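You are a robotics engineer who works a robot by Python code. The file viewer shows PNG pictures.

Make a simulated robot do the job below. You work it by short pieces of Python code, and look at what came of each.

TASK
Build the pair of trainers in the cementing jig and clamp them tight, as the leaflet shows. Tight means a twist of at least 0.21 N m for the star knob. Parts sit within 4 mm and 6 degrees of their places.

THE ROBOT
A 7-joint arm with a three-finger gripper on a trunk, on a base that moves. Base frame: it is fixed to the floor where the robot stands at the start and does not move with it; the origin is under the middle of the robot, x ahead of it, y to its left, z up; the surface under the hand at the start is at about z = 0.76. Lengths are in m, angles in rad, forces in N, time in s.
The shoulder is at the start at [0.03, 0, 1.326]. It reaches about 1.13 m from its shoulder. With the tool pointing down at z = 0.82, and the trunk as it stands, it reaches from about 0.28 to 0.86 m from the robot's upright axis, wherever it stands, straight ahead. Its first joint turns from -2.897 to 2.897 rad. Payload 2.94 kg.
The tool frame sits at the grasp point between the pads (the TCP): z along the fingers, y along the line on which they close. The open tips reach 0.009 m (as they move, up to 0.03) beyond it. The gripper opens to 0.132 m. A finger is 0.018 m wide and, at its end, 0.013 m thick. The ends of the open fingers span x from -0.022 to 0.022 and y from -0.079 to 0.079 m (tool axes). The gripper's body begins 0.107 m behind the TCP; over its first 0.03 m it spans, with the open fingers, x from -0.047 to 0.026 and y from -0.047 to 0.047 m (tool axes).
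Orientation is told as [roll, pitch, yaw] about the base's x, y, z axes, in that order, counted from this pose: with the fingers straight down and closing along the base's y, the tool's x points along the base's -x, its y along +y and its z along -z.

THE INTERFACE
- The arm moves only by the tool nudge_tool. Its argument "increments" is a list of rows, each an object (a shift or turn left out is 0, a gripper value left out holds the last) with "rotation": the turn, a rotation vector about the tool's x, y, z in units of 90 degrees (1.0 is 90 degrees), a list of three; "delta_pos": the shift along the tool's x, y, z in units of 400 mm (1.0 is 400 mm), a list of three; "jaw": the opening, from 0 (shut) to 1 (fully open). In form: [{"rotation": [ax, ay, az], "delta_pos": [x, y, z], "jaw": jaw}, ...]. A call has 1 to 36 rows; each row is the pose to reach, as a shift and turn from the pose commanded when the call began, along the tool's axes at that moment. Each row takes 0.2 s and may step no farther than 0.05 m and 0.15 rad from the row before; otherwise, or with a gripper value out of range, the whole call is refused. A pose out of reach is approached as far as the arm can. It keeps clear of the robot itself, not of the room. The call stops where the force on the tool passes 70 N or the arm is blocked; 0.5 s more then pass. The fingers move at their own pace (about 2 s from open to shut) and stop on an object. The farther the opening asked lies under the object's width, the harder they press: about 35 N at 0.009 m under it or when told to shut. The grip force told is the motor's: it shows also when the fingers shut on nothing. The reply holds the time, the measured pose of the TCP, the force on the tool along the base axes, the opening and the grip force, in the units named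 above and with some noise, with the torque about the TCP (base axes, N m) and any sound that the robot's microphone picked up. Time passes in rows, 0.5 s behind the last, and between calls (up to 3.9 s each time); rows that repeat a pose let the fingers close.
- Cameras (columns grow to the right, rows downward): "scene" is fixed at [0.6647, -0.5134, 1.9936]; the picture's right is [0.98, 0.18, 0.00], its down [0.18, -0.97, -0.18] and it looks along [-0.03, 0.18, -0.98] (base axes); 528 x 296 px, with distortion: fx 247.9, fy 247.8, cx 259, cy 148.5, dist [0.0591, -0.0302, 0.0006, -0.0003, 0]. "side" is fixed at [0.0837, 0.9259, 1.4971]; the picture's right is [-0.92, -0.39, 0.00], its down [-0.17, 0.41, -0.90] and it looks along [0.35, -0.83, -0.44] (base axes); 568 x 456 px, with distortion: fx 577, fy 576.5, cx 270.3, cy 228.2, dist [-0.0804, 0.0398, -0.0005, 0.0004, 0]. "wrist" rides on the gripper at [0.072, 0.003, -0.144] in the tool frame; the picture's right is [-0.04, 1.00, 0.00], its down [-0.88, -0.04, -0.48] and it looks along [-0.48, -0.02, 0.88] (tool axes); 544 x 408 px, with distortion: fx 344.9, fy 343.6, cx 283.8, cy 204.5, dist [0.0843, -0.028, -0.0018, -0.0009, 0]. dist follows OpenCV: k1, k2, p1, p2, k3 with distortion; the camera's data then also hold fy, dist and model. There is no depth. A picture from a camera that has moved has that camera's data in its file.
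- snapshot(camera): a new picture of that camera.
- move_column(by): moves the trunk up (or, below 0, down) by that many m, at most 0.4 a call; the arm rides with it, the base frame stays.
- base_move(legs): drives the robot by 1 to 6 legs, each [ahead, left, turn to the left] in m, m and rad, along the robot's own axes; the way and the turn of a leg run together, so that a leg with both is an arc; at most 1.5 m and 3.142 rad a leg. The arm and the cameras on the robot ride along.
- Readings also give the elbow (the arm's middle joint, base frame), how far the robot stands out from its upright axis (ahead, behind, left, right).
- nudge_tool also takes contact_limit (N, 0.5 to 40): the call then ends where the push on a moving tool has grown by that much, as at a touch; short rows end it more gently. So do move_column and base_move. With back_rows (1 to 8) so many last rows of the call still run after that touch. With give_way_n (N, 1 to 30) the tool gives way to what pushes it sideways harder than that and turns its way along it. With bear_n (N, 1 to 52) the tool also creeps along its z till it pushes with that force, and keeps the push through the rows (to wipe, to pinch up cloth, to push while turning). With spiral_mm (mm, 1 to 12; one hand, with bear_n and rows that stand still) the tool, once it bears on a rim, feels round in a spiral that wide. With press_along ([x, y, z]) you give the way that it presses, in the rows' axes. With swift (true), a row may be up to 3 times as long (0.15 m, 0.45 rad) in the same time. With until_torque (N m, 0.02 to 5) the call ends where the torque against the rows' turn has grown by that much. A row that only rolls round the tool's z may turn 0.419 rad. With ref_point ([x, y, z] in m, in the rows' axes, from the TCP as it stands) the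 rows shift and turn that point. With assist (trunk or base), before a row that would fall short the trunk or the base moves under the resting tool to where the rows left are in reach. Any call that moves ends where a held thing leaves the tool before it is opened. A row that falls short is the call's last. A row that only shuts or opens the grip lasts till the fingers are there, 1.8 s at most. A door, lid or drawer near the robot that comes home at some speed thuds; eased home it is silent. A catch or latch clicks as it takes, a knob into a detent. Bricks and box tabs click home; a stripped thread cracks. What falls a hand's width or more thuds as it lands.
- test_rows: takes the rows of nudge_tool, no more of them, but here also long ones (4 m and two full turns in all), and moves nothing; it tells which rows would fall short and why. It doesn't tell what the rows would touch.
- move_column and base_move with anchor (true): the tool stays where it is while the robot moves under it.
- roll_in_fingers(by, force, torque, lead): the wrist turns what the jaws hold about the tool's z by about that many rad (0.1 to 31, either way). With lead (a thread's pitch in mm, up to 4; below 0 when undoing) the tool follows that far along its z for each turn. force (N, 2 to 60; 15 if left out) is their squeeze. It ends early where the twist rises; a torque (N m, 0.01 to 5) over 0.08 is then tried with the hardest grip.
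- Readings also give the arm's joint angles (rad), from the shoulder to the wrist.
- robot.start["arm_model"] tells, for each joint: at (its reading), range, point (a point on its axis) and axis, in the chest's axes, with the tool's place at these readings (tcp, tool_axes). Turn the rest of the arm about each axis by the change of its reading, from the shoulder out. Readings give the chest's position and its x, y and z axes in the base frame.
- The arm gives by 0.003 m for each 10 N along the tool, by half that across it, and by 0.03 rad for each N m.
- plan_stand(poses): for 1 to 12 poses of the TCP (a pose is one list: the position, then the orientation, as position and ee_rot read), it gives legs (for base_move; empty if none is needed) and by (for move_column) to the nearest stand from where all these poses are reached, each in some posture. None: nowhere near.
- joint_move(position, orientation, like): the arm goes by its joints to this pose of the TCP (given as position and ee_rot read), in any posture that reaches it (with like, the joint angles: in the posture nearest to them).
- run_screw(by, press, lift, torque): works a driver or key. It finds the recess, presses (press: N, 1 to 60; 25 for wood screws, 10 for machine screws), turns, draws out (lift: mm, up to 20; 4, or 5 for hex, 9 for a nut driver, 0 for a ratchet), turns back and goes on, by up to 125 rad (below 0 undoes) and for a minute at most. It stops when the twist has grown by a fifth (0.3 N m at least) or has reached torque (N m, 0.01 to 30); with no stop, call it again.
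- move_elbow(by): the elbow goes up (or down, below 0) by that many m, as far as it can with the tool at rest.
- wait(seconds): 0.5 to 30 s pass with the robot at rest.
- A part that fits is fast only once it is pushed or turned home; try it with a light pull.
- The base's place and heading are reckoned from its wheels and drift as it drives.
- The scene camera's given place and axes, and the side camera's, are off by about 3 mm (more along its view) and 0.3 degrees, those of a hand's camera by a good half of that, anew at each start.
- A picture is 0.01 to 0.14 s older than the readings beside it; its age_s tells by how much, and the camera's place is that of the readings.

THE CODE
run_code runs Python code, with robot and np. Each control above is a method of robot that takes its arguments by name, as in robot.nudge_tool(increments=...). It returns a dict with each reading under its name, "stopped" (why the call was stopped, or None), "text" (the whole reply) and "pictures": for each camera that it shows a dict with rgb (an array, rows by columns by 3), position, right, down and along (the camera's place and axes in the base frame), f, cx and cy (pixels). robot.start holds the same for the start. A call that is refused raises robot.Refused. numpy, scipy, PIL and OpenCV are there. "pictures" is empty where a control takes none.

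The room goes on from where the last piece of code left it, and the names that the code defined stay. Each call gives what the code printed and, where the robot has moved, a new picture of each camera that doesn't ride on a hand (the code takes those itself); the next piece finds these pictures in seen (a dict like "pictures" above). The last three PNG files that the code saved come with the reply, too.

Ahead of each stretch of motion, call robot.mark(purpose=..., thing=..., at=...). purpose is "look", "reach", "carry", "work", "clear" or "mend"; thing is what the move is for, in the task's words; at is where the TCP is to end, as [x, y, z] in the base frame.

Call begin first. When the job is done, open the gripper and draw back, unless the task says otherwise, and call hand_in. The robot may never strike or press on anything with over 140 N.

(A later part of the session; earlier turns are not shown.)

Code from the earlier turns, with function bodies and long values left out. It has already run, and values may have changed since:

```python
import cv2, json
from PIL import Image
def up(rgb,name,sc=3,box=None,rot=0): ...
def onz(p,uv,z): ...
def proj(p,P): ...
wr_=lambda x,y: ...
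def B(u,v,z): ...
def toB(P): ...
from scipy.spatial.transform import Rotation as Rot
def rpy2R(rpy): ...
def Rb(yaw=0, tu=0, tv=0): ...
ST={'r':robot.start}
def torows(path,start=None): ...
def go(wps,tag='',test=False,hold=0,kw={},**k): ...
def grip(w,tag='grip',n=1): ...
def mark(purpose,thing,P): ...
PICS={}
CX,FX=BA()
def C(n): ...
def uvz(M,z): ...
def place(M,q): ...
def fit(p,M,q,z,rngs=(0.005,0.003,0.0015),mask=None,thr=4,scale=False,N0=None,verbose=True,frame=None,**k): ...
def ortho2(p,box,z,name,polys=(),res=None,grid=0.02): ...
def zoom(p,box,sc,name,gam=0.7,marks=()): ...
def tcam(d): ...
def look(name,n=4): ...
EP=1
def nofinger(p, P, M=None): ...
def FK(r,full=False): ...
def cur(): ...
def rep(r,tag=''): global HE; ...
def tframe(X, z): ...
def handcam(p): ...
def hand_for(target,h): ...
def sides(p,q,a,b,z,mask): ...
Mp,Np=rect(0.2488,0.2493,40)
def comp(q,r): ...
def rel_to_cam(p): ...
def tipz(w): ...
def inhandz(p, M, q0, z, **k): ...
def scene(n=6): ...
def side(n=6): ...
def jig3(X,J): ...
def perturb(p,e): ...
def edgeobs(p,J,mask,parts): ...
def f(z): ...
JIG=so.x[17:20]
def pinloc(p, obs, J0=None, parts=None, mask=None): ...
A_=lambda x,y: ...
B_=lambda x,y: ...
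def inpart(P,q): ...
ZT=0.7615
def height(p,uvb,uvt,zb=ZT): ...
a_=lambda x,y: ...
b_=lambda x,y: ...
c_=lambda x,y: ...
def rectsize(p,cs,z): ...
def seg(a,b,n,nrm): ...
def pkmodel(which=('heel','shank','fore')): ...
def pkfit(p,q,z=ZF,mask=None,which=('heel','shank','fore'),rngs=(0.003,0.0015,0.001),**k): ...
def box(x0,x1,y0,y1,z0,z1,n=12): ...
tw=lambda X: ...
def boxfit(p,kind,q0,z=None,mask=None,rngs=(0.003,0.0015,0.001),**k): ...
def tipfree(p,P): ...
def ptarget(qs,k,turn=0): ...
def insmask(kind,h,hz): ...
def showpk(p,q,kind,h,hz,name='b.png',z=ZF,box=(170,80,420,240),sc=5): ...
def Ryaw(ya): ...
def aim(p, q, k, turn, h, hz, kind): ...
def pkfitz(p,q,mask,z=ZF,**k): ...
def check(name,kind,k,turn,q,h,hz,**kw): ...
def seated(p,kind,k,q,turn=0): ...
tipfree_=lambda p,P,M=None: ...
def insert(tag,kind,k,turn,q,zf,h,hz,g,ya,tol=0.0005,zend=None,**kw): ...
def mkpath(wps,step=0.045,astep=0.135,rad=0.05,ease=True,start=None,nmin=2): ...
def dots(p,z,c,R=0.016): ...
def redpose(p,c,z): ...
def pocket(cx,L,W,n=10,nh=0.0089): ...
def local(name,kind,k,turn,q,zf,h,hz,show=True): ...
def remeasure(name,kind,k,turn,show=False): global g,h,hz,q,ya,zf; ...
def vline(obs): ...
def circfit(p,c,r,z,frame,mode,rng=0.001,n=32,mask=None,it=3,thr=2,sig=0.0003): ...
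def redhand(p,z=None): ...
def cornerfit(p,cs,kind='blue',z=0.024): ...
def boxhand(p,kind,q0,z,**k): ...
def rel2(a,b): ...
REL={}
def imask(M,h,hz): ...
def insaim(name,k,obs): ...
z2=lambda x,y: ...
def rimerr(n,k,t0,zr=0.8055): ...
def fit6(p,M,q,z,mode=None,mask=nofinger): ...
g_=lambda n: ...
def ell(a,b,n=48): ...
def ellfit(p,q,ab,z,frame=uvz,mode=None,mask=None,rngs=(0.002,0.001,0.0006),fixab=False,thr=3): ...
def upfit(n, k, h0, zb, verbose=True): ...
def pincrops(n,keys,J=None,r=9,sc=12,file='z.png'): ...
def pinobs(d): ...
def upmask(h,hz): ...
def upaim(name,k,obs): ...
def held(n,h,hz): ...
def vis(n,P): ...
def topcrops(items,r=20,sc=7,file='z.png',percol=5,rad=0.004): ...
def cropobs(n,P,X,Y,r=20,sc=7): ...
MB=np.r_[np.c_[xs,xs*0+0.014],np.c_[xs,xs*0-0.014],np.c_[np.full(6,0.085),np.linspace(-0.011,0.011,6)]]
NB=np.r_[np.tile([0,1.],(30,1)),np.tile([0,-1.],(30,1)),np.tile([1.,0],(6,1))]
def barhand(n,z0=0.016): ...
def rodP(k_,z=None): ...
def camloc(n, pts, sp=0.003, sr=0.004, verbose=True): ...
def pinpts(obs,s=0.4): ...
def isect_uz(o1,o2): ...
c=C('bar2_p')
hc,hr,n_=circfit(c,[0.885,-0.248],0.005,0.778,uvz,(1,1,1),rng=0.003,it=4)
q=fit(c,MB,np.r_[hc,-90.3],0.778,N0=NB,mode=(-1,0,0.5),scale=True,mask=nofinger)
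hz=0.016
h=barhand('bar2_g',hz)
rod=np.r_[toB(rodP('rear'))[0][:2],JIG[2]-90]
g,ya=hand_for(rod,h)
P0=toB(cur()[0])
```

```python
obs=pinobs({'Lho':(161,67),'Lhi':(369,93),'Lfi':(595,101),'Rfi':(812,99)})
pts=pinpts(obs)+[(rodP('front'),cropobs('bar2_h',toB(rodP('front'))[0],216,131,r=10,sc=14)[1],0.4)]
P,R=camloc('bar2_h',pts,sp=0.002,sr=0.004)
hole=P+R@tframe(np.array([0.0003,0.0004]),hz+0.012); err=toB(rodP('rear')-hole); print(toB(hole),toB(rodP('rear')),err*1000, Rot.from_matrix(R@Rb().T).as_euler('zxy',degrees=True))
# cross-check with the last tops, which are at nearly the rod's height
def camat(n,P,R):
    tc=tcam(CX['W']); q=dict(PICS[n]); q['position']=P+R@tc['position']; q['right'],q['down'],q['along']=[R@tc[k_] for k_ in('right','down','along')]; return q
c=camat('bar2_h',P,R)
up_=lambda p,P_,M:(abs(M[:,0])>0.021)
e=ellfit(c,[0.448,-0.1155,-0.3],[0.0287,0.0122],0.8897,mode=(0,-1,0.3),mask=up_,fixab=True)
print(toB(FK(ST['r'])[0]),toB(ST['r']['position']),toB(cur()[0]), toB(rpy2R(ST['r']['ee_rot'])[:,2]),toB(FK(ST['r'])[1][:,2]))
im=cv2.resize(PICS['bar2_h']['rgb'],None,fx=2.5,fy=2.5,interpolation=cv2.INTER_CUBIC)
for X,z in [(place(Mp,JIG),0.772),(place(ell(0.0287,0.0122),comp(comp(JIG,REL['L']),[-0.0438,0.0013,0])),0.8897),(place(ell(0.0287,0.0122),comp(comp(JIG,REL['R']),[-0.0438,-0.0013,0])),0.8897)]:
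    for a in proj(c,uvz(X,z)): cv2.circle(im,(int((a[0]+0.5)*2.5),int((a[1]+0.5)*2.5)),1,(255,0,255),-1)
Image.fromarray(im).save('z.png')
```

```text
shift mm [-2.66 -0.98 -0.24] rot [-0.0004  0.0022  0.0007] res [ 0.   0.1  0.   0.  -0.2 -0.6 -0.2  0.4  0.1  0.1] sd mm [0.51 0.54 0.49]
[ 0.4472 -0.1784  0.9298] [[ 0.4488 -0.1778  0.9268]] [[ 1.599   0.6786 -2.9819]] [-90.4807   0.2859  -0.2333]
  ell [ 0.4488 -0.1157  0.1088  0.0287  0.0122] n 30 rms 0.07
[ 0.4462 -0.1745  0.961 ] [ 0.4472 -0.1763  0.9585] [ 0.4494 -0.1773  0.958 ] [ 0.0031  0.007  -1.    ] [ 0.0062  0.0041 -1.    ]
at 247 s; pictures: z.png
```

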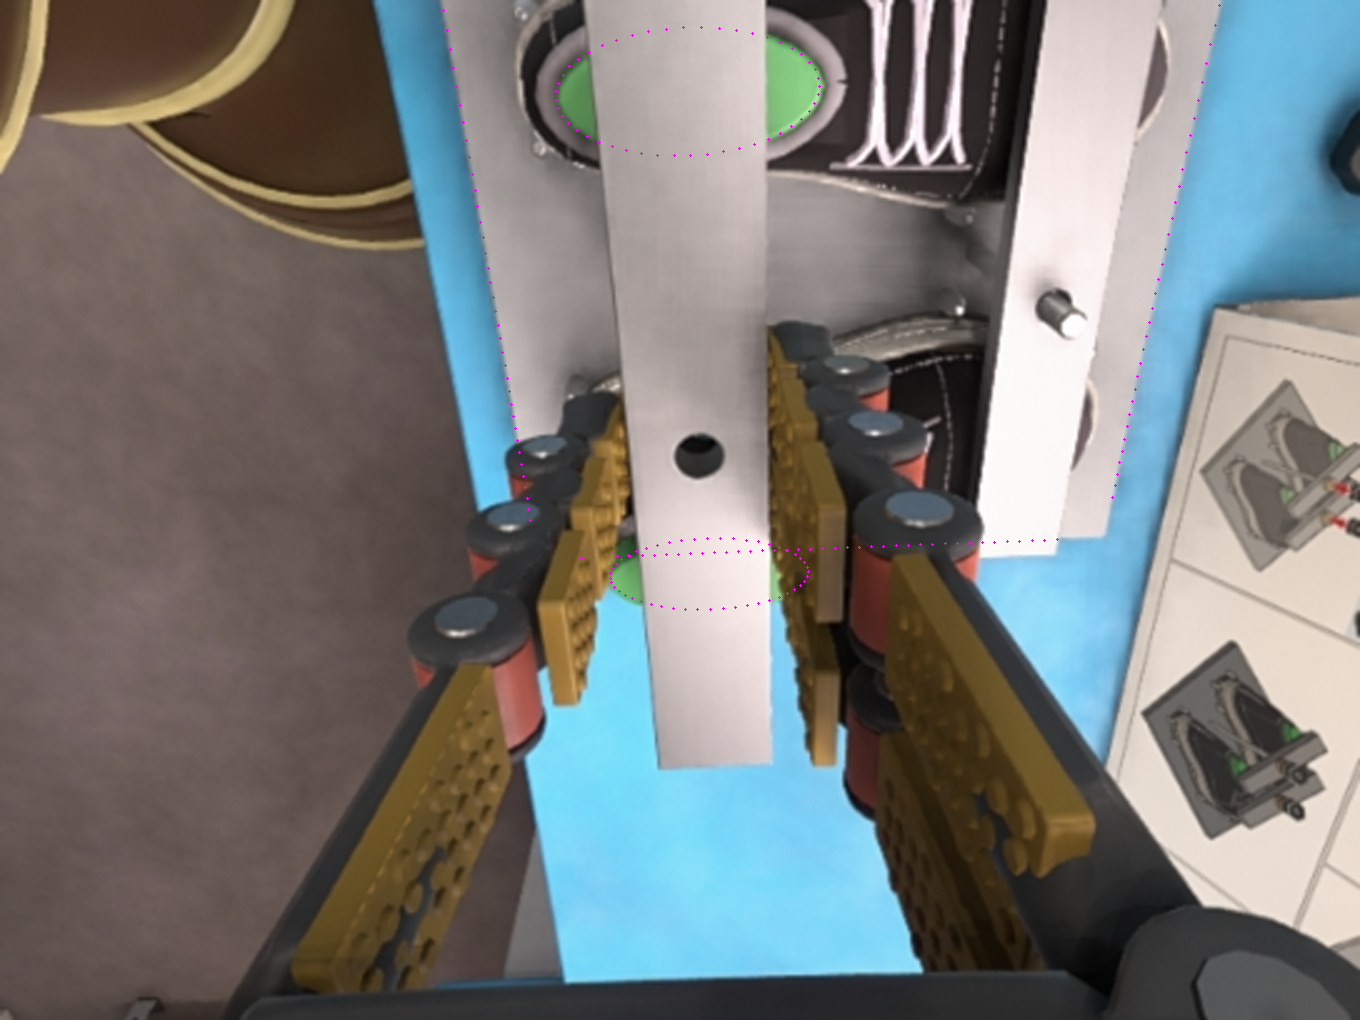

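```python
P0=toB(cur()[0]); a=P0[:2]+[0.0013,0.0006]
go([(B(a[0],a[1],P0[2]-0.001),None,None),(B(a[0],a[1],0.915),None,None)],'bar2_i',step=0.004,ease=False,rad=0.0005,kw=dict(contact_limit=10))
p=look('bar2_i'); up((255*(p['rgb']/255.)**0.7).astype(np.uint8),'w.png',2)
h2=barhand('bar2_i',hz)
```

```text
bar2_i t=249.6 uvz [ 0.4501 -0.1768  0.9223] yaw -90.44 zax [0.0031 0.007 ] F [ 0.1 -0.5 -1.7] T [-0.02  0.    0.01] w 0.0283 ff 35.0 stop stopped in row 11: the force on the tool changed by as much as was asked; the commanded pose now lies on the row's line, as far along as the tool got
    ["stopped in row 11: the force on the tool changed by as much as was asked; the commanded pose now lies on the row's line, as far along as the tool got"]
  bar in hand [ 0.0017  0.0004 -0.1129  0.0014] [ 0.0018  0.0004 -0.1117] hole [0.0008 0.0002] 0.00549
at 250 s; pictures: scene, side, w.png
```

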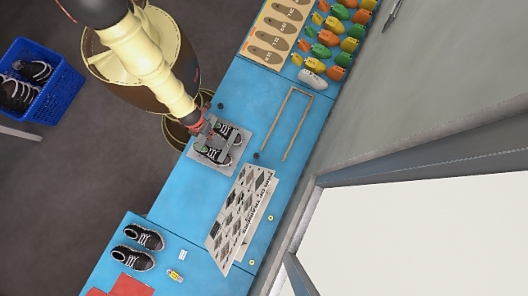

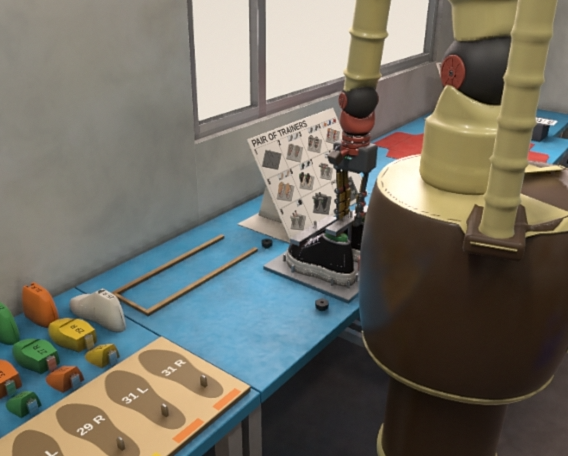

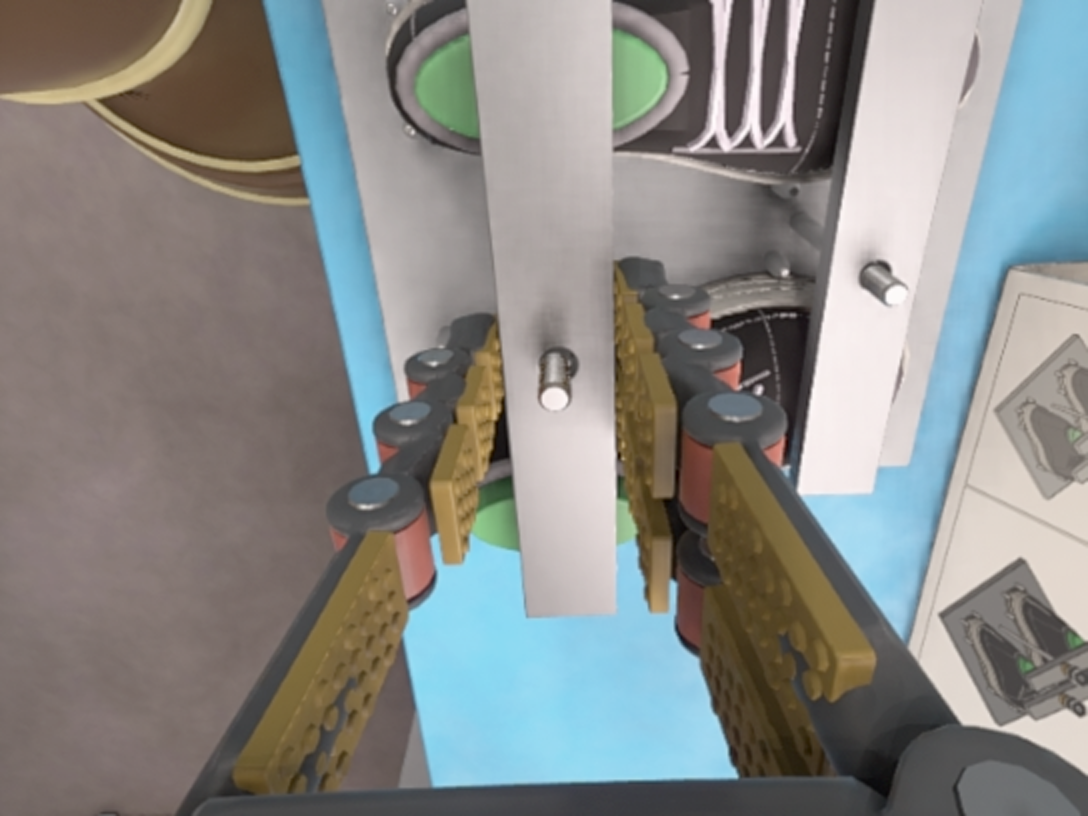

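```python
P0=toB(cur()[0]); mark('clear','clamp bar',B(P0[0],P0[1],0.99))
grip(0.040,'bar2_o')
p=look('bar2_o'); up((255*(p['rgb']/255.)**0.7).astype(np.uint8),'w.png',2)
h2=barhand('bar2_o',hz)
S=scene(10); up((255*(S['rgb']/255.)**0.6).astype(np.uint8),'s.png',3)
c=C(S)
for nm,uv,z in [('basket corner',(85,79),0.25),('basket corner',(85,79),0.0),('basket2',(55,125),0.25),('basket2',(55,125),0.0),('table corner',(128,211),0.76),('leg foot',(42,139),0.0),('base rim',(161,118),0.2),('base rim',(175,148),0.05)]:
    print(nm,toB(onz(c,uv,z)))
a=zoom(PICS['bar2_p'],(255,290,300,335),12,None); b=zoom(PICS['bar2_d'],(252,335,297,380),12,None); Image.fromarray(np.hstack([a,b])).save('z.png')
print(ST['r']['stands out'], robot.start.get('stands out'))
```

```text
bar2_o t=250.4 uvz [ 0.4498 -0.1767  0.9238] yaw -90.57 zax [0.0019 0.0083] F [ 0.4 -0.4  0.2] T [-0.01  0.01 -0.01] w 0.0394 ff 0.0 stop None
    ['mean force: [0.12, 0.07, -0.57]']
  bar in hand [ 0.001   0.0005 -0.1132  0.0008] [ 0.0011  0.0005 -0.1097] hole [0.0006 0.0005] 0.00544
basket corner [-0.7269 -0.1107  0.25  ]
basket corner [-0.9427 -0.0803  0.    ]
basket2 [-0.7259 -0.4964  0.25  ]
basket2 [-0.9417 -0.5214  0.    ]
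table corner [ 0.252  -0.6547  0.76  ]
leg foot [-0.9682 -0.662   0.    ]
base rim [-0.115  -0.1276  0.2   ]
base rim [ 0.0292 -0.2793  0.05  ]
[0.353, 0.295, 0.27, 0.311] [0.297, 0.27, 0.27, 0.554]
at 250 s; pictures: scene, side, w.png, s.png, z.png
```

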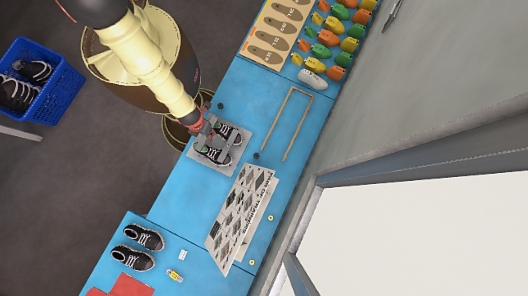

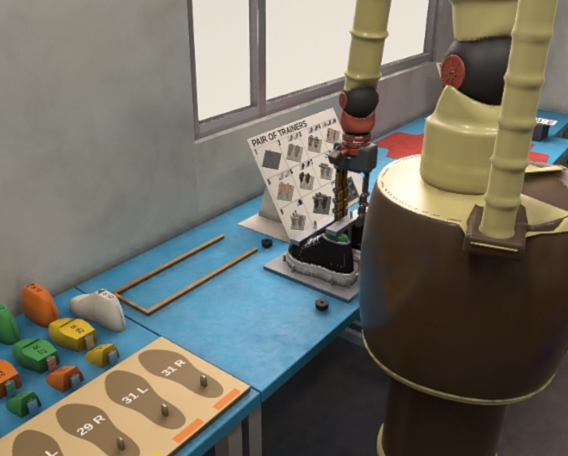

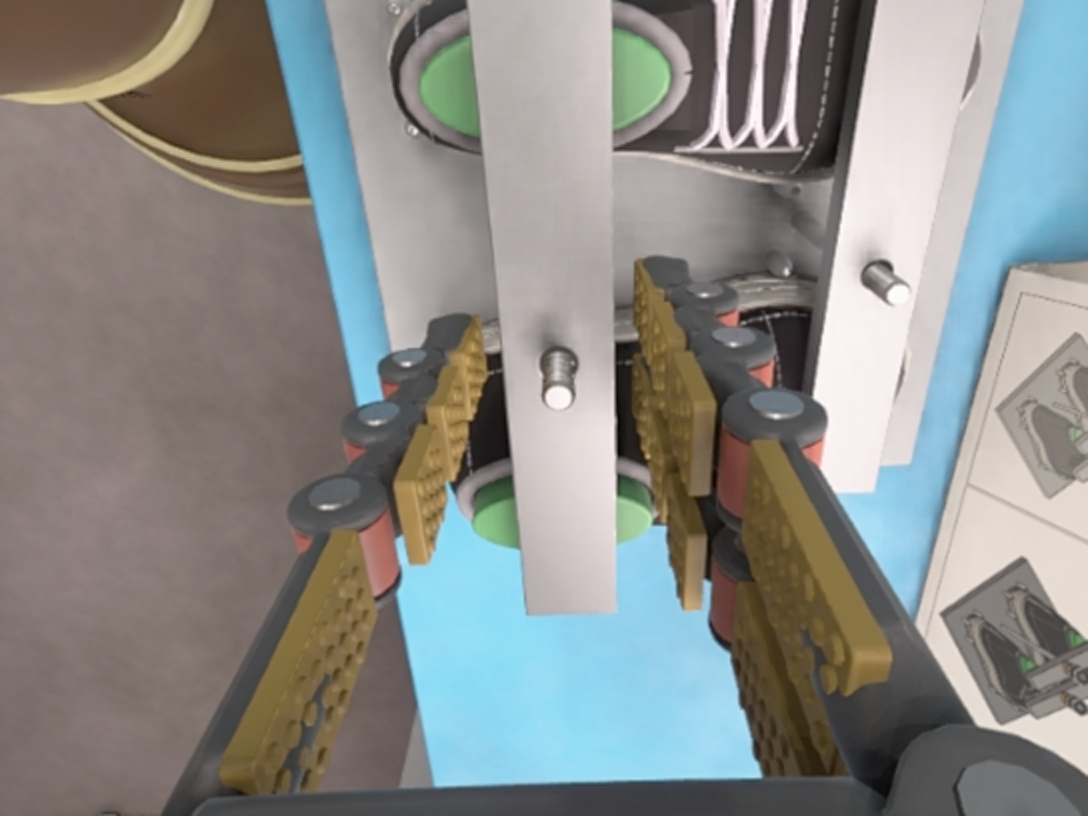

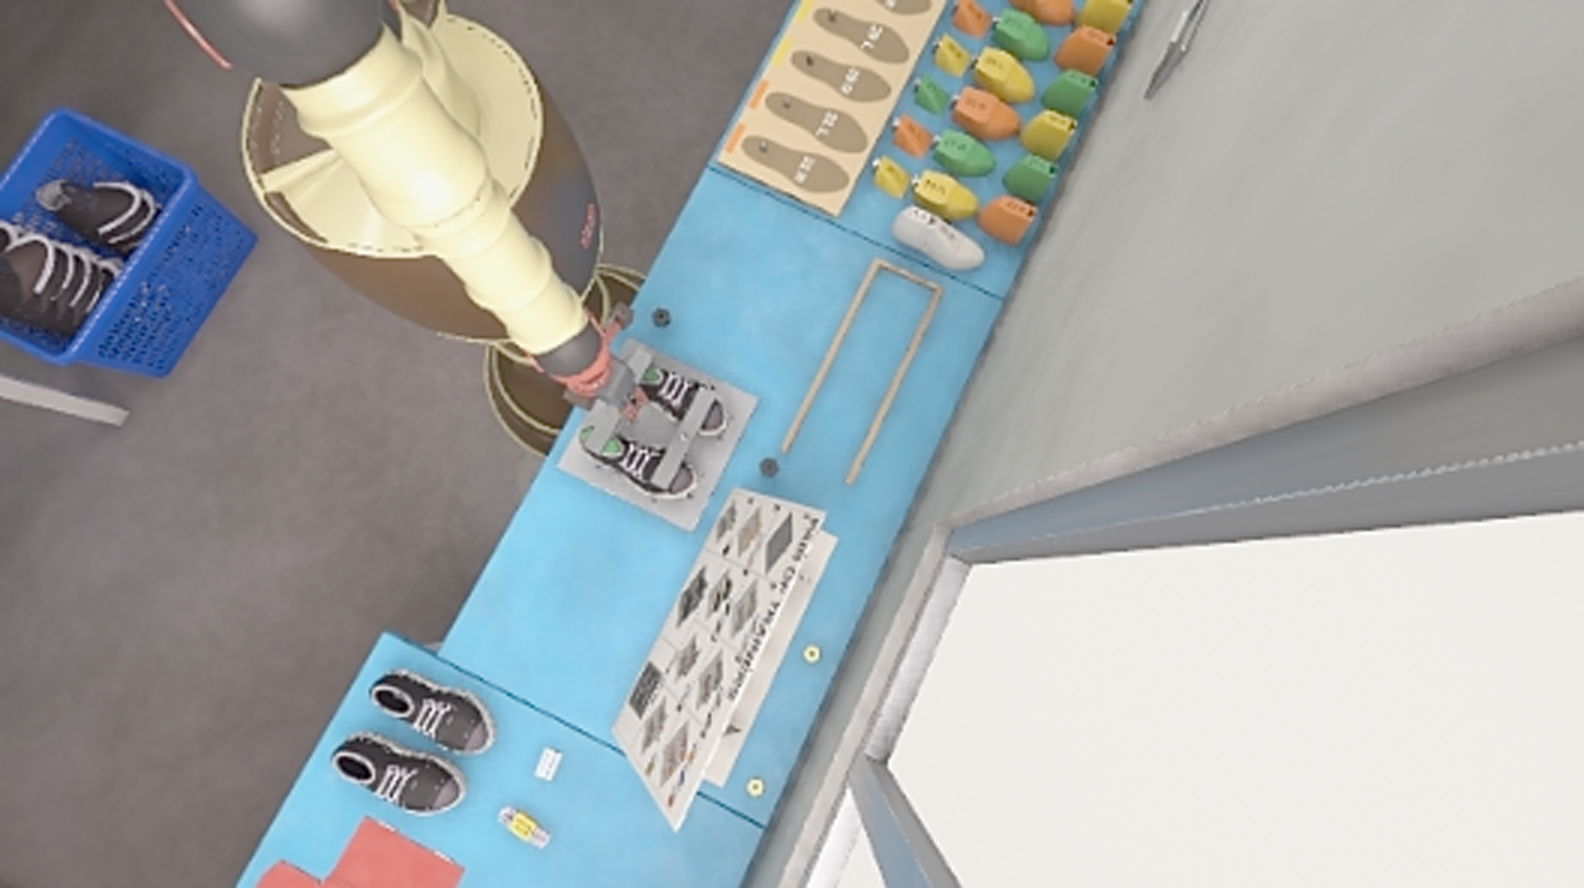

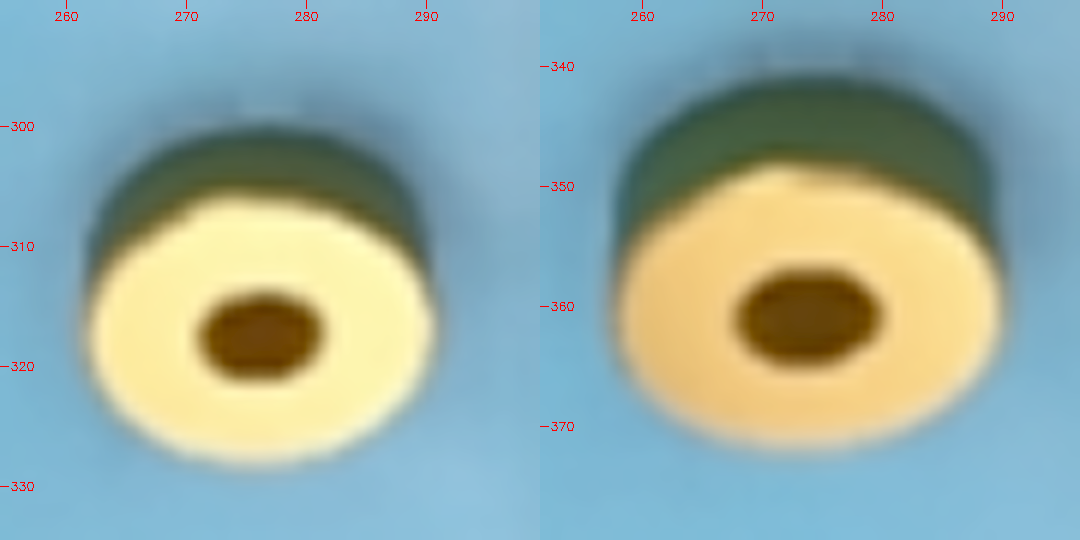

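```python
for n,b_,t_ in(('bar2_p',(276,299.8),(276,306)),('bar2_d',(274,340.8),(274,349))):
    hh=height(C(n),b_,t_); print(n,hh)
    for r0,mode in((0.013,(-1,-0.5,1)),(0.0047,(1,1,1))):
        print(circfit(C(n),toB(onz(C(n),{'bar2_p':(276.2,317.3),'bar2_d':(273.8,361)}[n],ZT+hh))[:2],r0,ZT+hh,uvz,mode if r0<0.01 else (-1,-1,0),rng=0.0015))
P0=toB(cur()[0])
go([(B(P0[0],P0[1],1.0),None,0.038),(B(0.50,P0[1]-0.01,1.085),None,0.038)],'rise',rad=0.04)
d=B(0.003,-0.348,0)
mark('reach','washer',cur()[0]+d)
r=rep(robot.base_move(legs=[[float(d[0]),float(d[1]),0.0]]),'base2'); print(r['robot x, y, heading'],toB(np.r_[r['robot x, y, heading'][:2],0]))
EP_old=EP
p=look('base2'); up(p['rgb'],'w.png',2)
```

```text
bar2_p 0.0068822564298849365
(array([ 0.8731, -0.3922]), np.float64(0.011679733656067719), 32)
(array([ 0.8732, -0.3923]), np.float64(0.004309482083845251), 32)
bar2_d 0.006974398871107845
(array([ 0.8751, -0.3932]), np.float64(0.011607402970297123), 32)
(array([ 0.8751, -0.3933]), np.float64(0.0044350358470897), 32)
rise t=252.5 uvz [ 0.501  -0.1881  1.0843] yaw -90.45 zax [0.0057 0.0058] F [-1.   0.3 -0.2] T [0. 0. 0.] w 0.0376 ff 0.0 stop None
base2 t=255.4 uvz [ 0.508  -0.54    1.0846] yaw -90.35 zax [0.0059 0.0059] F [-0.7 -0.3 -0.1] T [ 0.01  0.01 -0.03] w 0.0376 ff 0.0 stop None
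[0.0105, -0.3829, 0.008] [ 0.1092 -0.3671  0.    ]
at 255 s; pictures: scene, side, w.png
```

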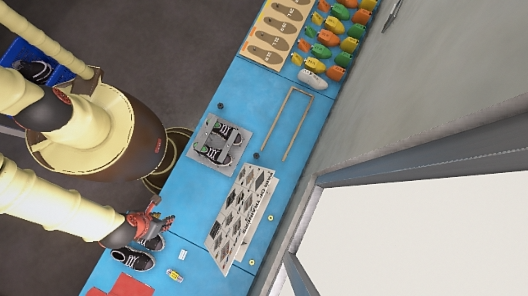

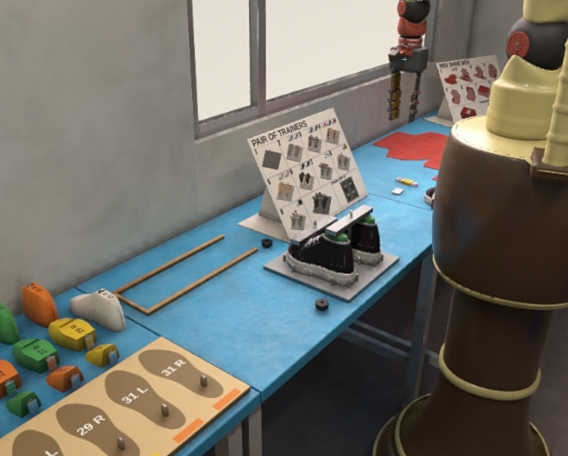

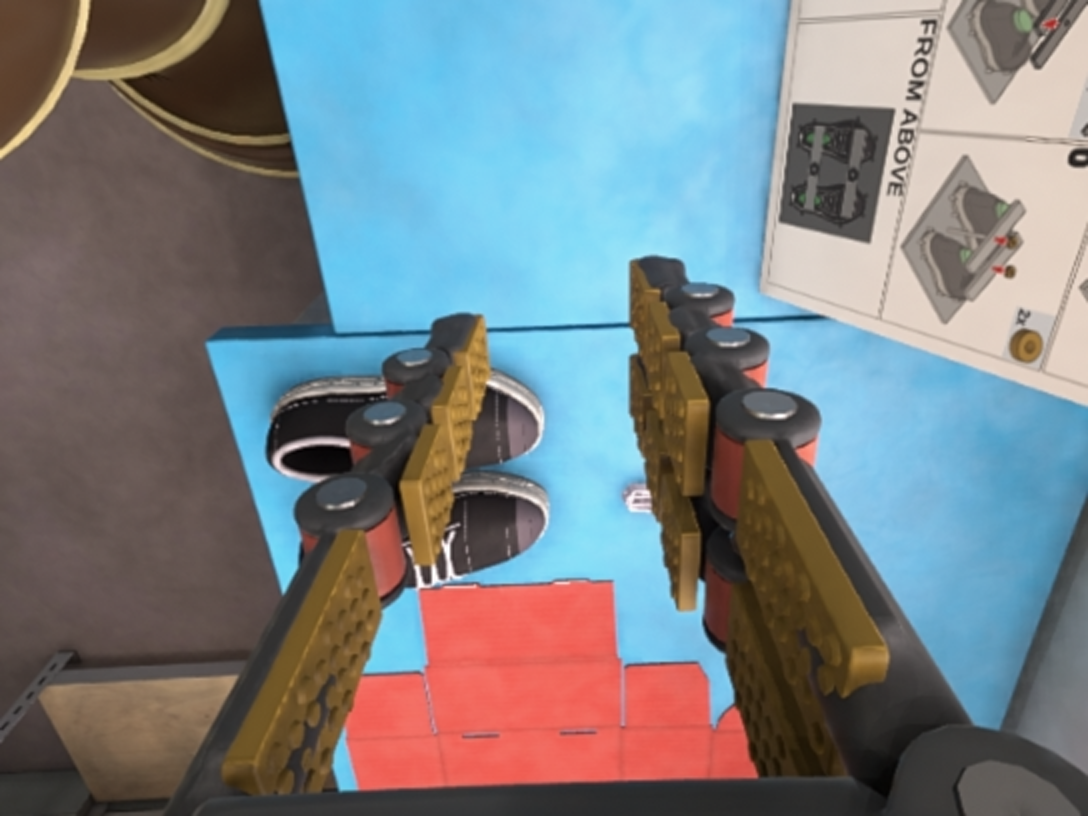

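```python
print(EP, CX.keys())
S=scene(8)
box=(0.22,0.80,-0.80,-0.42)
ims=[ortho2(C(n),box,ZT,None,res=0.0007,grid=0.02) for n in('base2','base1','upR_p')]
Image.fromarray(np.hstack(ims)).save('a.png')
```

```text
1 dict_keys(['W', 'S', 'D', 'E0', 'W0', 'base1', 'outL_h'])
at 255 s; pictures: a.png
```

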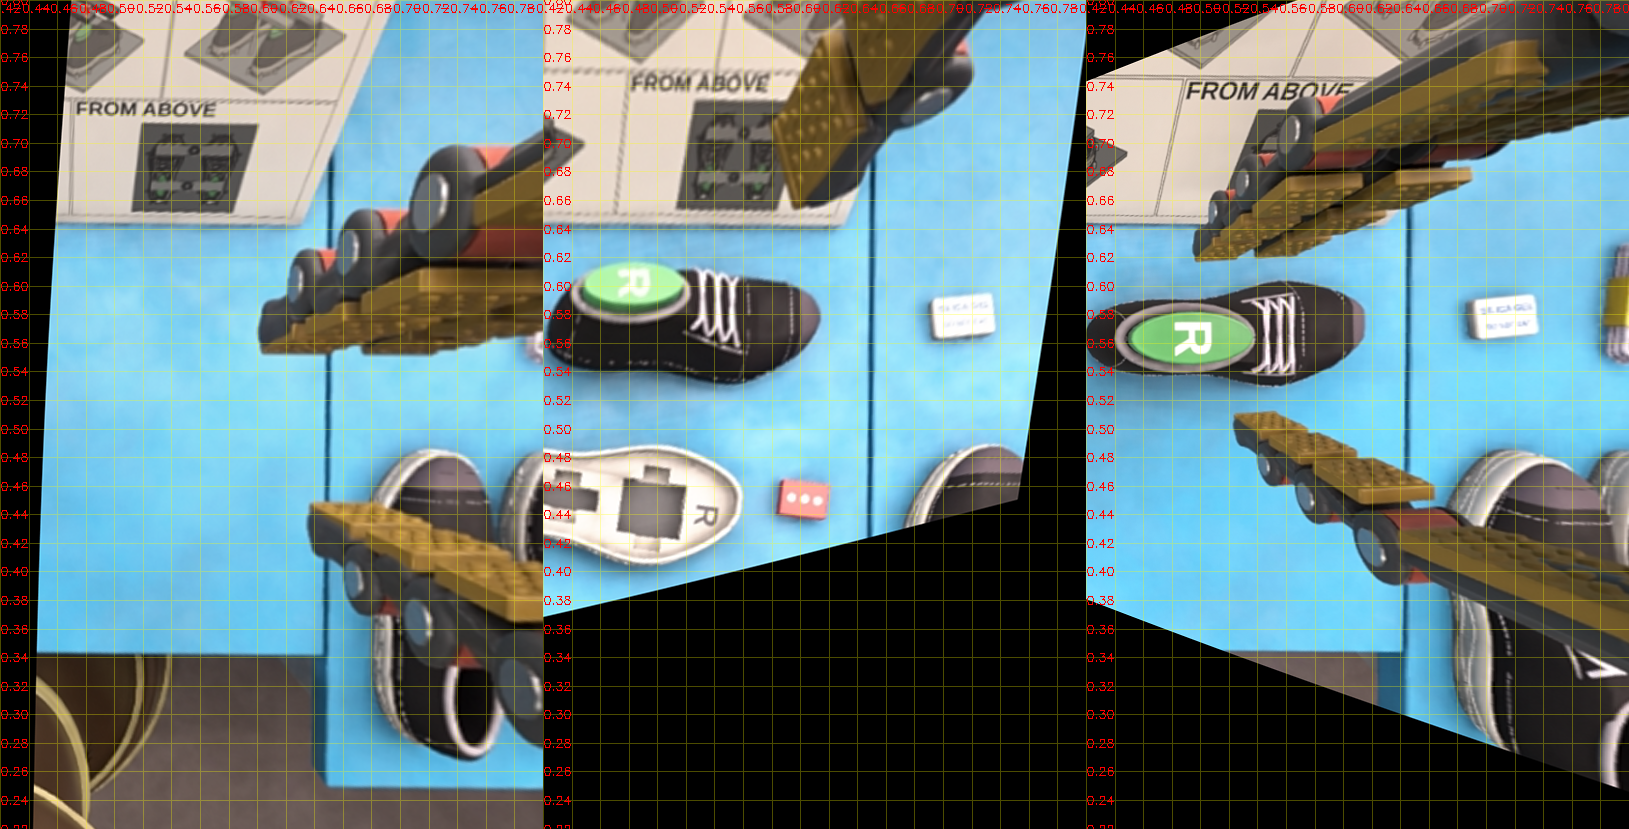

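```python
Rw=Rb(-90.3,0,-1.5)
wps=[(B(0.868,-0.605,1.09),Rw,0.036),(B(0.870,-0.606,0.90),Rw,0.036),(B(0.874,-0.606,0.822),Rw,0.036)]
kk=dict(rad=[0.035,0.03],step=0.038)
path=go(wps,test=True,**kk)
print(np.array([toB(P) for P,R,j in path])[:,[0,2]].T)
txt=robot.test_rows(increments=torows(mkpath(wps+[(B(0.878,-0.607,0.79),Rw,0.036)],**dict(kk,rad=0.03))))['text']; print(txt)
if 'every row is in reach' in txt:
    mark('reach','washer',B(0.877,-0.607,0.791))
    go(wps,'wa2_p',**kk)
    p=look('wa2_p'); up(p['rgb'],'w.png',2)
    print(toB(FK(ST['r'],True)),ST['r']['joint angles'])
```

```text
21 every row is in reach
[[0.5188 0.5424 0.5785 0.6147 0.6508 0.687  0.7232 0.7593 0.7955 0.8317 0.8634 0.8685 0.8689 0.8693 0.8697 0.8705 0.8719 0.8729 0.8735 0.8739 0.874 ]
 [1.0847 1.0851 1.0856 1.0862 1.0867 1.0873 1.0878 1.0884 1.0889 1.0895 1.0761 1.0402 1.0034 0.9667 0.93   0.8932 0.8638 0.8437 0.8308 0.8242 0.822 ]]
every row is in reach
wa2_p t=260.5 uvz [ 0.8743 -0.607   0.8217] yaw -90.43 zax [0.0257 0.0023] F [-0.3 -0.2  0.1] T [ 0.02 -0.    0.02] w 0.0367 ff 0.1 stop None
[[ 0.1448 -0.3606  1.143 ]
 [ 0.1454 -0.3604  1.321 ]
 [ 0.3444 -0.4275  1.3982]
 [ 0.5542 -0.4984  1.3469]
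 [ 0.6721 -0.5383  1.2861]
 [ 0.8648 -0.6037  1.0929]
 [ 0.8668 -0.6037  1.0229]] [0.593, 1.215, 0.396, 0.716, 0.016, 0.785, 1.241]
at 260 s; pictures: scene, side, w.png
```

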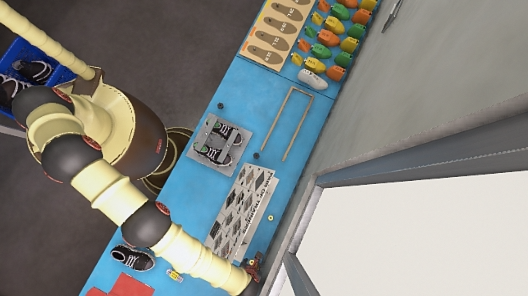

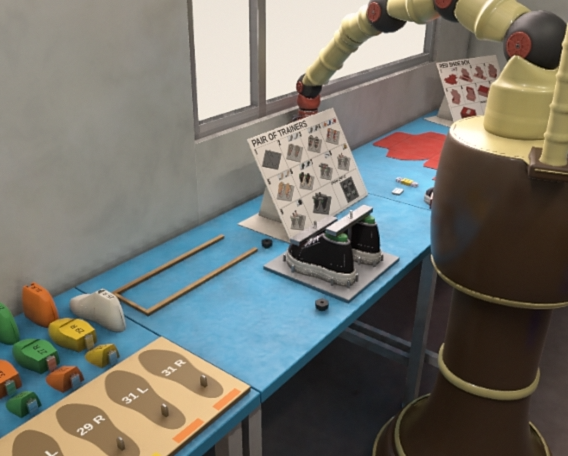

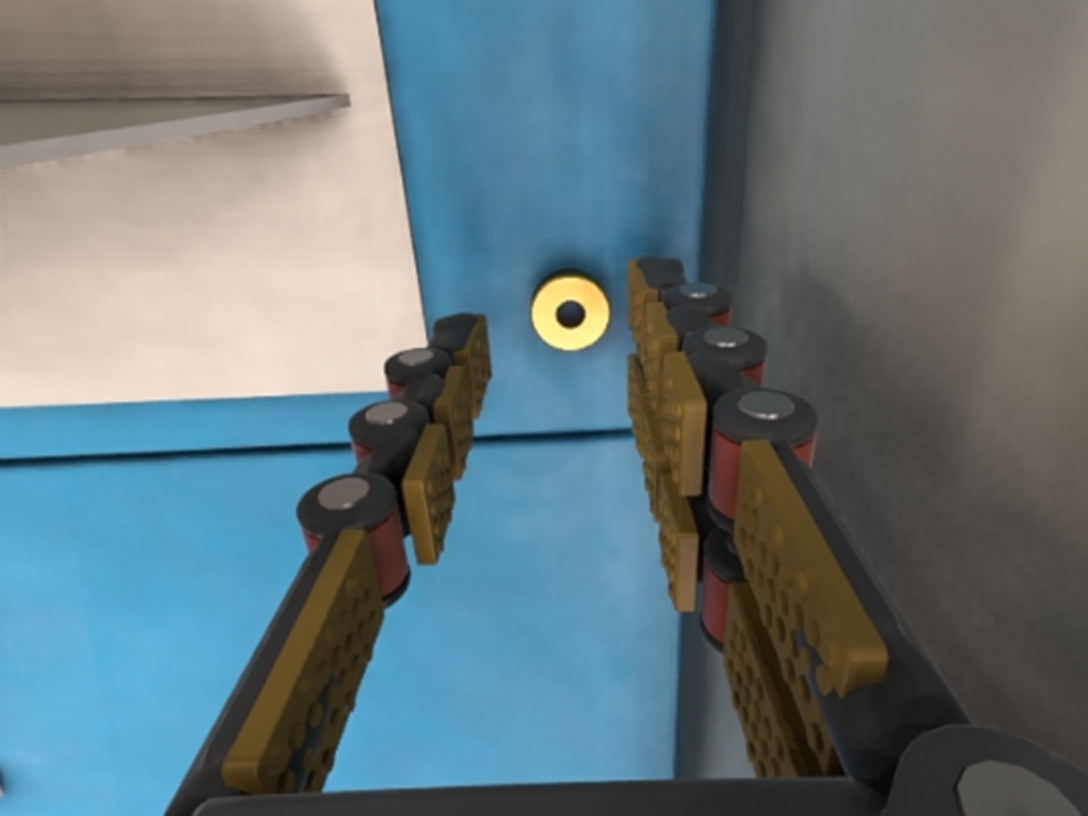

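```python
ZW=ZT+0.007
c=C('wa2_p'); c0=toB(onz(c,wr_(570,313),ZW))[:2]
wc,wr,n_=circfit(c,c0,0.012,ZW,uvz,(-1,-0.5,1),rng=0.0015); hc,hr,n2=circfit(c,c0,0.0044,ZW,uvz,(1,1,0),rng=0.001); print(wc,wr,hc,hr)
Rw=Rb(-90.3,0,-0.5)
go([(B(wc[0]-0.0008,wc[1],0.7908),Rw,0.033)],'wa2_d',step=0.012,hold=1,kw=dict(contact_limit=4))
p=look('wa2_d'); up(p['rgb'],'w.png',2)
def washer_in(n,z0=0.0225,c0=(0,0),R_=0.012):
    p=handcam(PICS[n]); z=z0; c=np.array(c0,float)
    for i in range(1):
        wc,wr,n_=circfit(p,c,R_,z,tframe,(-1,-0.5,1),rng=0.003,it=2); wc,wr,n_=circfit(p,wc,wr,z,tframe,(-1,-0.5,1),rng=0.001,mask=lambda p,P:abs(P[:,1]-wc[1])<(0.0105 if p['w']<0.027 else 1))
        hc,hr,n2=circfit(p,wc,0.0044,z,tframe,(1,1,0),rng=0.001)
    print('  washer',wc,round(wr,5),n_,'hole',hc,round(hr,5),n2); return hc,wr
washer_in('wa2_d',toB(cur()[0])[2]-ZW)
```

```text
[ 0.8792 -0.6077] 0.011675428694600828 [ 0.8793 -0.6077] 0.00443040562168186
wa2_d t=262.1 uvz [ 0.8789 -0.607   0.7895] yaw -90.45 zax [0.0078 0.0024] F [-0.6 -0.2 -0.4] T [ 0.01 -0.01  0.01] w 0.0336 ff 0.1 stop None
  washer [-0.0007  0.0012] 0.01154 32 hole [-0.0006  0.0012] 0.00438 32
at 262 s; pictures: scene, side, w.png
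```

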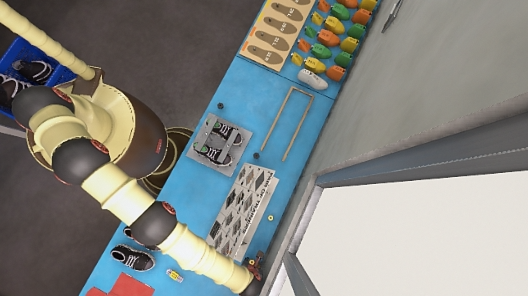

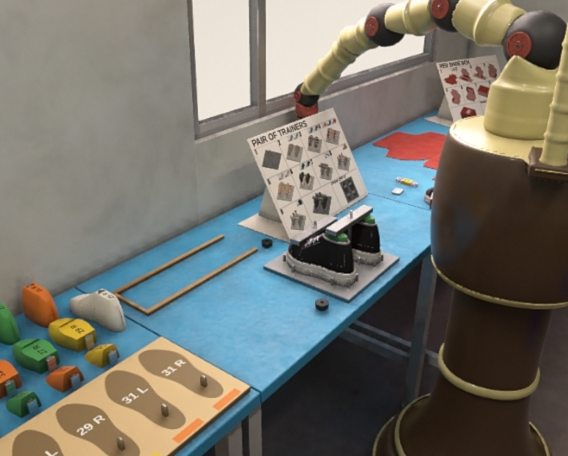

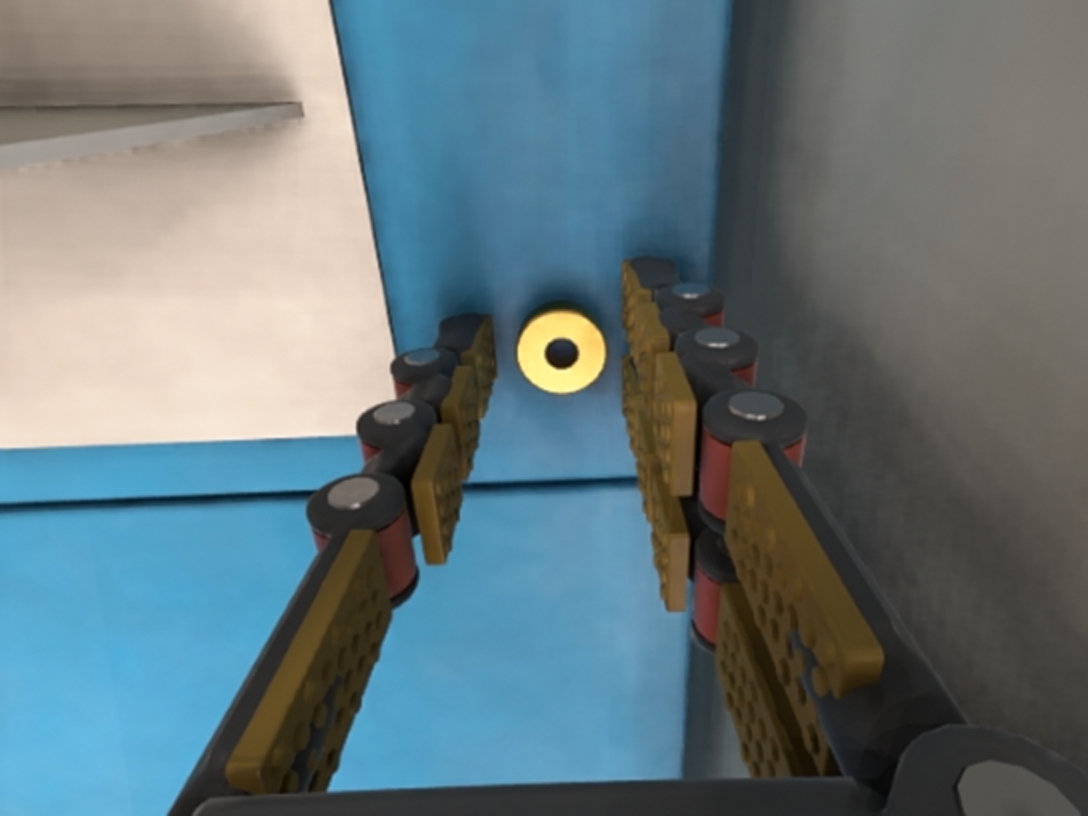

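```python
grip(0.016,'wa2_g')
p=look('wa2_g'); up(p['rgb'],'w.png',2)
hw,wr=washer_in('wa2_g',0.0225)
zoom(p,(235,135,325,215),10,'z.png')
```

```text
wa2_g t=263.1 uvz [ 0.8783 -0.6053  0.7903] yaw -89.93 zax [0.0086 0.0022] F [ 0.1 -0.5 -0.5] T [-0.03 -0.01 -0.01] w 0.0226 ff 20.2 stop None
    ['mean force: [0.11, -0.08, -0.06]']
  washer [0.0006 0.0009] 0.01169 22 hole [0.0007 0.001 ] 0.00444 32
at 263 s; pictures: scene, side, w.png, z.png
```

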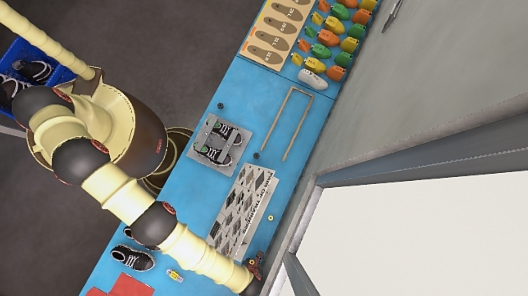

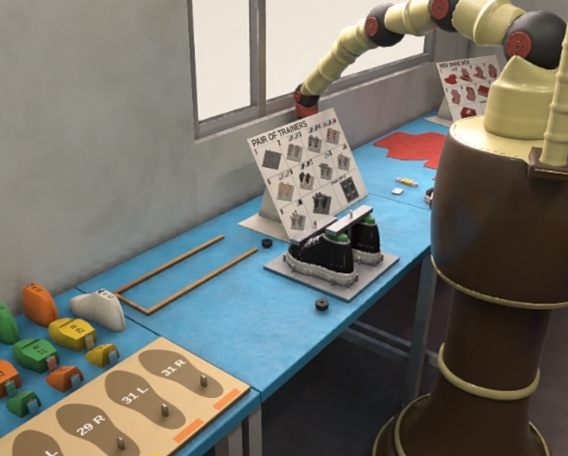

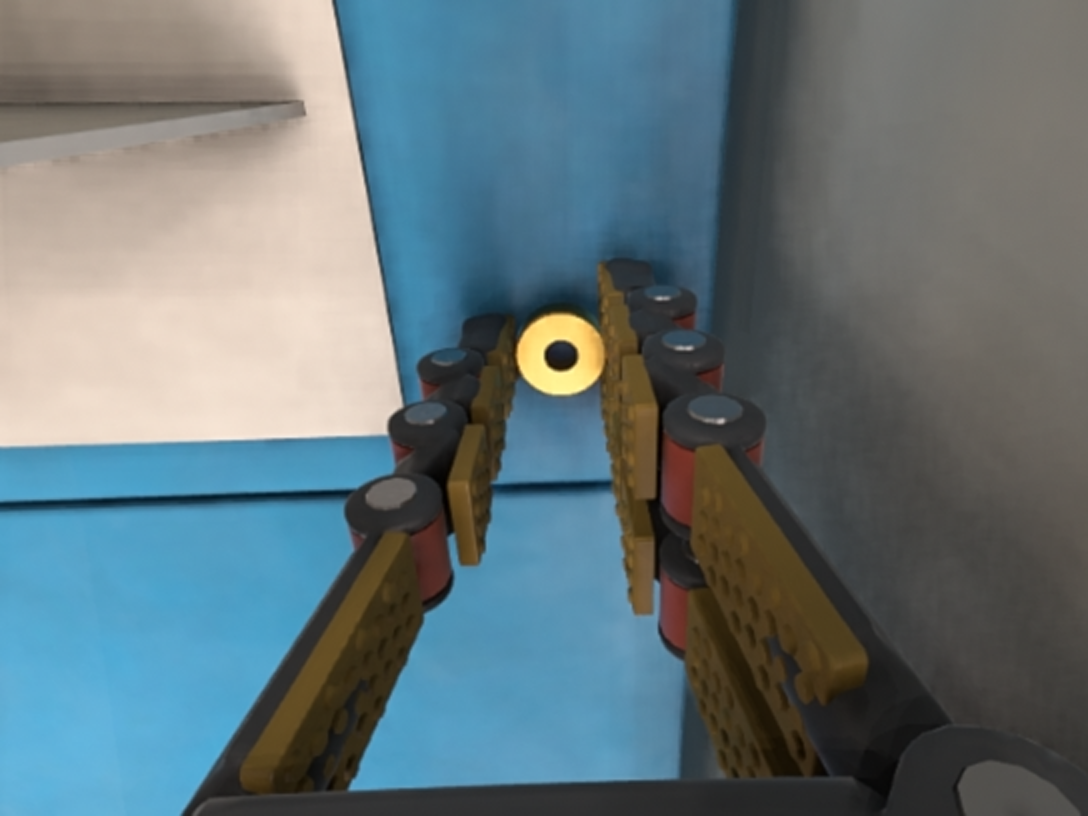

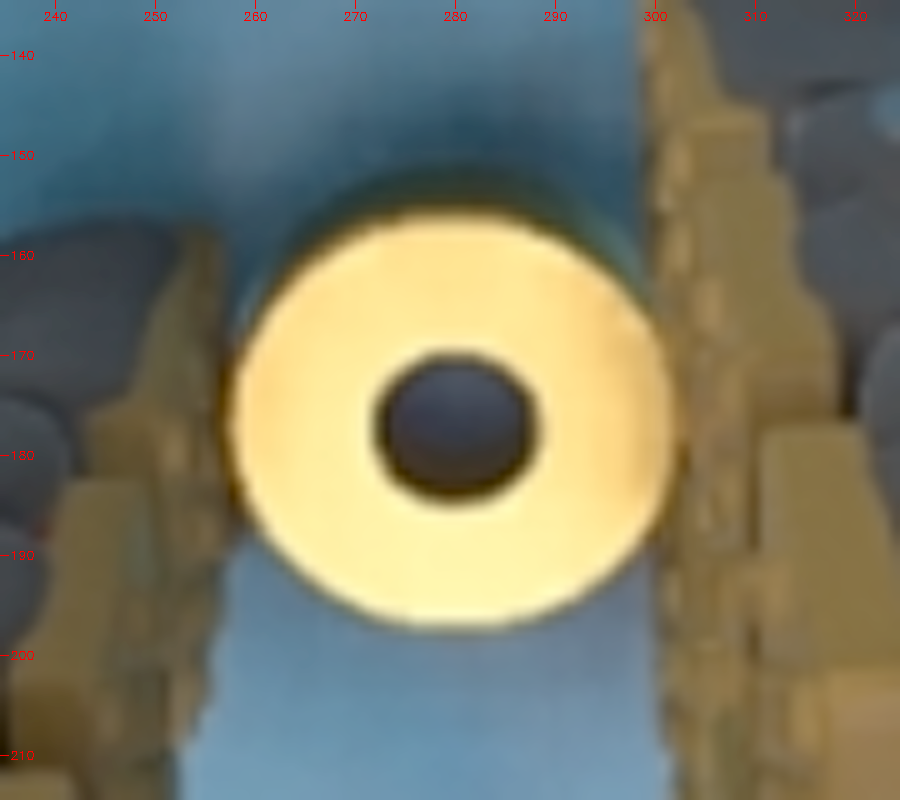

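```python
P0=toB(cur()[0]); rr=toB(rodP('rear'))[0]; g=rr[:2]+[-0.001,0.0005]
Rw=Rb(-90.3,0,-1.0)
wps=[(B(0.872,P0[1],0.90),Rw,None),(B(0.869,P0[1]+0.02,1.095),Rw,None),(B(0.72,-0.45,1.09),Rb(-90.4),None),(B(g[0],g[1],1.0),Rb(-90.4),None),(B(g[0],g[1],0.961),Rb(-90.4),None)]
kk=dict(rad=[0.03,0.035,0.06,0.025],step=0.04)
path=go(wps,test=True,**kk); print(np.array([toB(P) for P,R,j in path])[:,[0,2]].T)
mark('carry','washer',B(g[0],g[1],0.936))
go(wps,'wa2_h',hold=1,**kk)
p=look('wa2_h'); up((255*(p['rgb']/255.)**0.8).astype(np.uint8),'w.png',2)
hw,wr=washer_in('wa2_h',0.022)
pincrops('wa2_h',['Lho','Lhi','Lfi','Rfi'],file='a.png',r=14,sc=9)
topcrops([('wa2_h',toB(rodP('front'))[0])],percol=1,file='b.png',r=20,sc=12,rad=0.003)
```

```text
28 every row is in reach
[[0.8776 0.8762 0.874  0.8722 0.8713 0.8708 0.8702 0.8696 0.8583 0.8303 0.8017 0.7731 0.7447 0.7167 0.6894 0.6628 0.6362 0.6096 0.5831 0.5565 0.5299
  0.5033 0.4768 0.4559 0.4479 0.4478 0.4478 0.4478]
 [0.8019 0.827  0.8655 0.9041 0.9426 0.981  1.0194 1.0578 1.0902 1.0937 1.0927 1.0918 1.0902 1.0862 1.0797 1.0711 1.0623 1.0535 1.0447 1.0359 1.0272
  1.0184 1.0096 1.0008 0.9838 0.9703 0.9633 0.961 ]]
wa2_h t=269.9 uvz [ 0.4495 -0.1763  0.9588] yaw -90.49 zax [ 0.003  -0.0069] F [-0.2 -0.1 -0.7] T [0.03 0.02 0.02] w 0.0226 ff 20.5 stop None
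  washer [0.0003 0.001 ] 0.01147 22 hole [0.0005 0.001 ] 0.00445 32
at 270 s; pictures: scene, side, w.png, a.png, b.png
```

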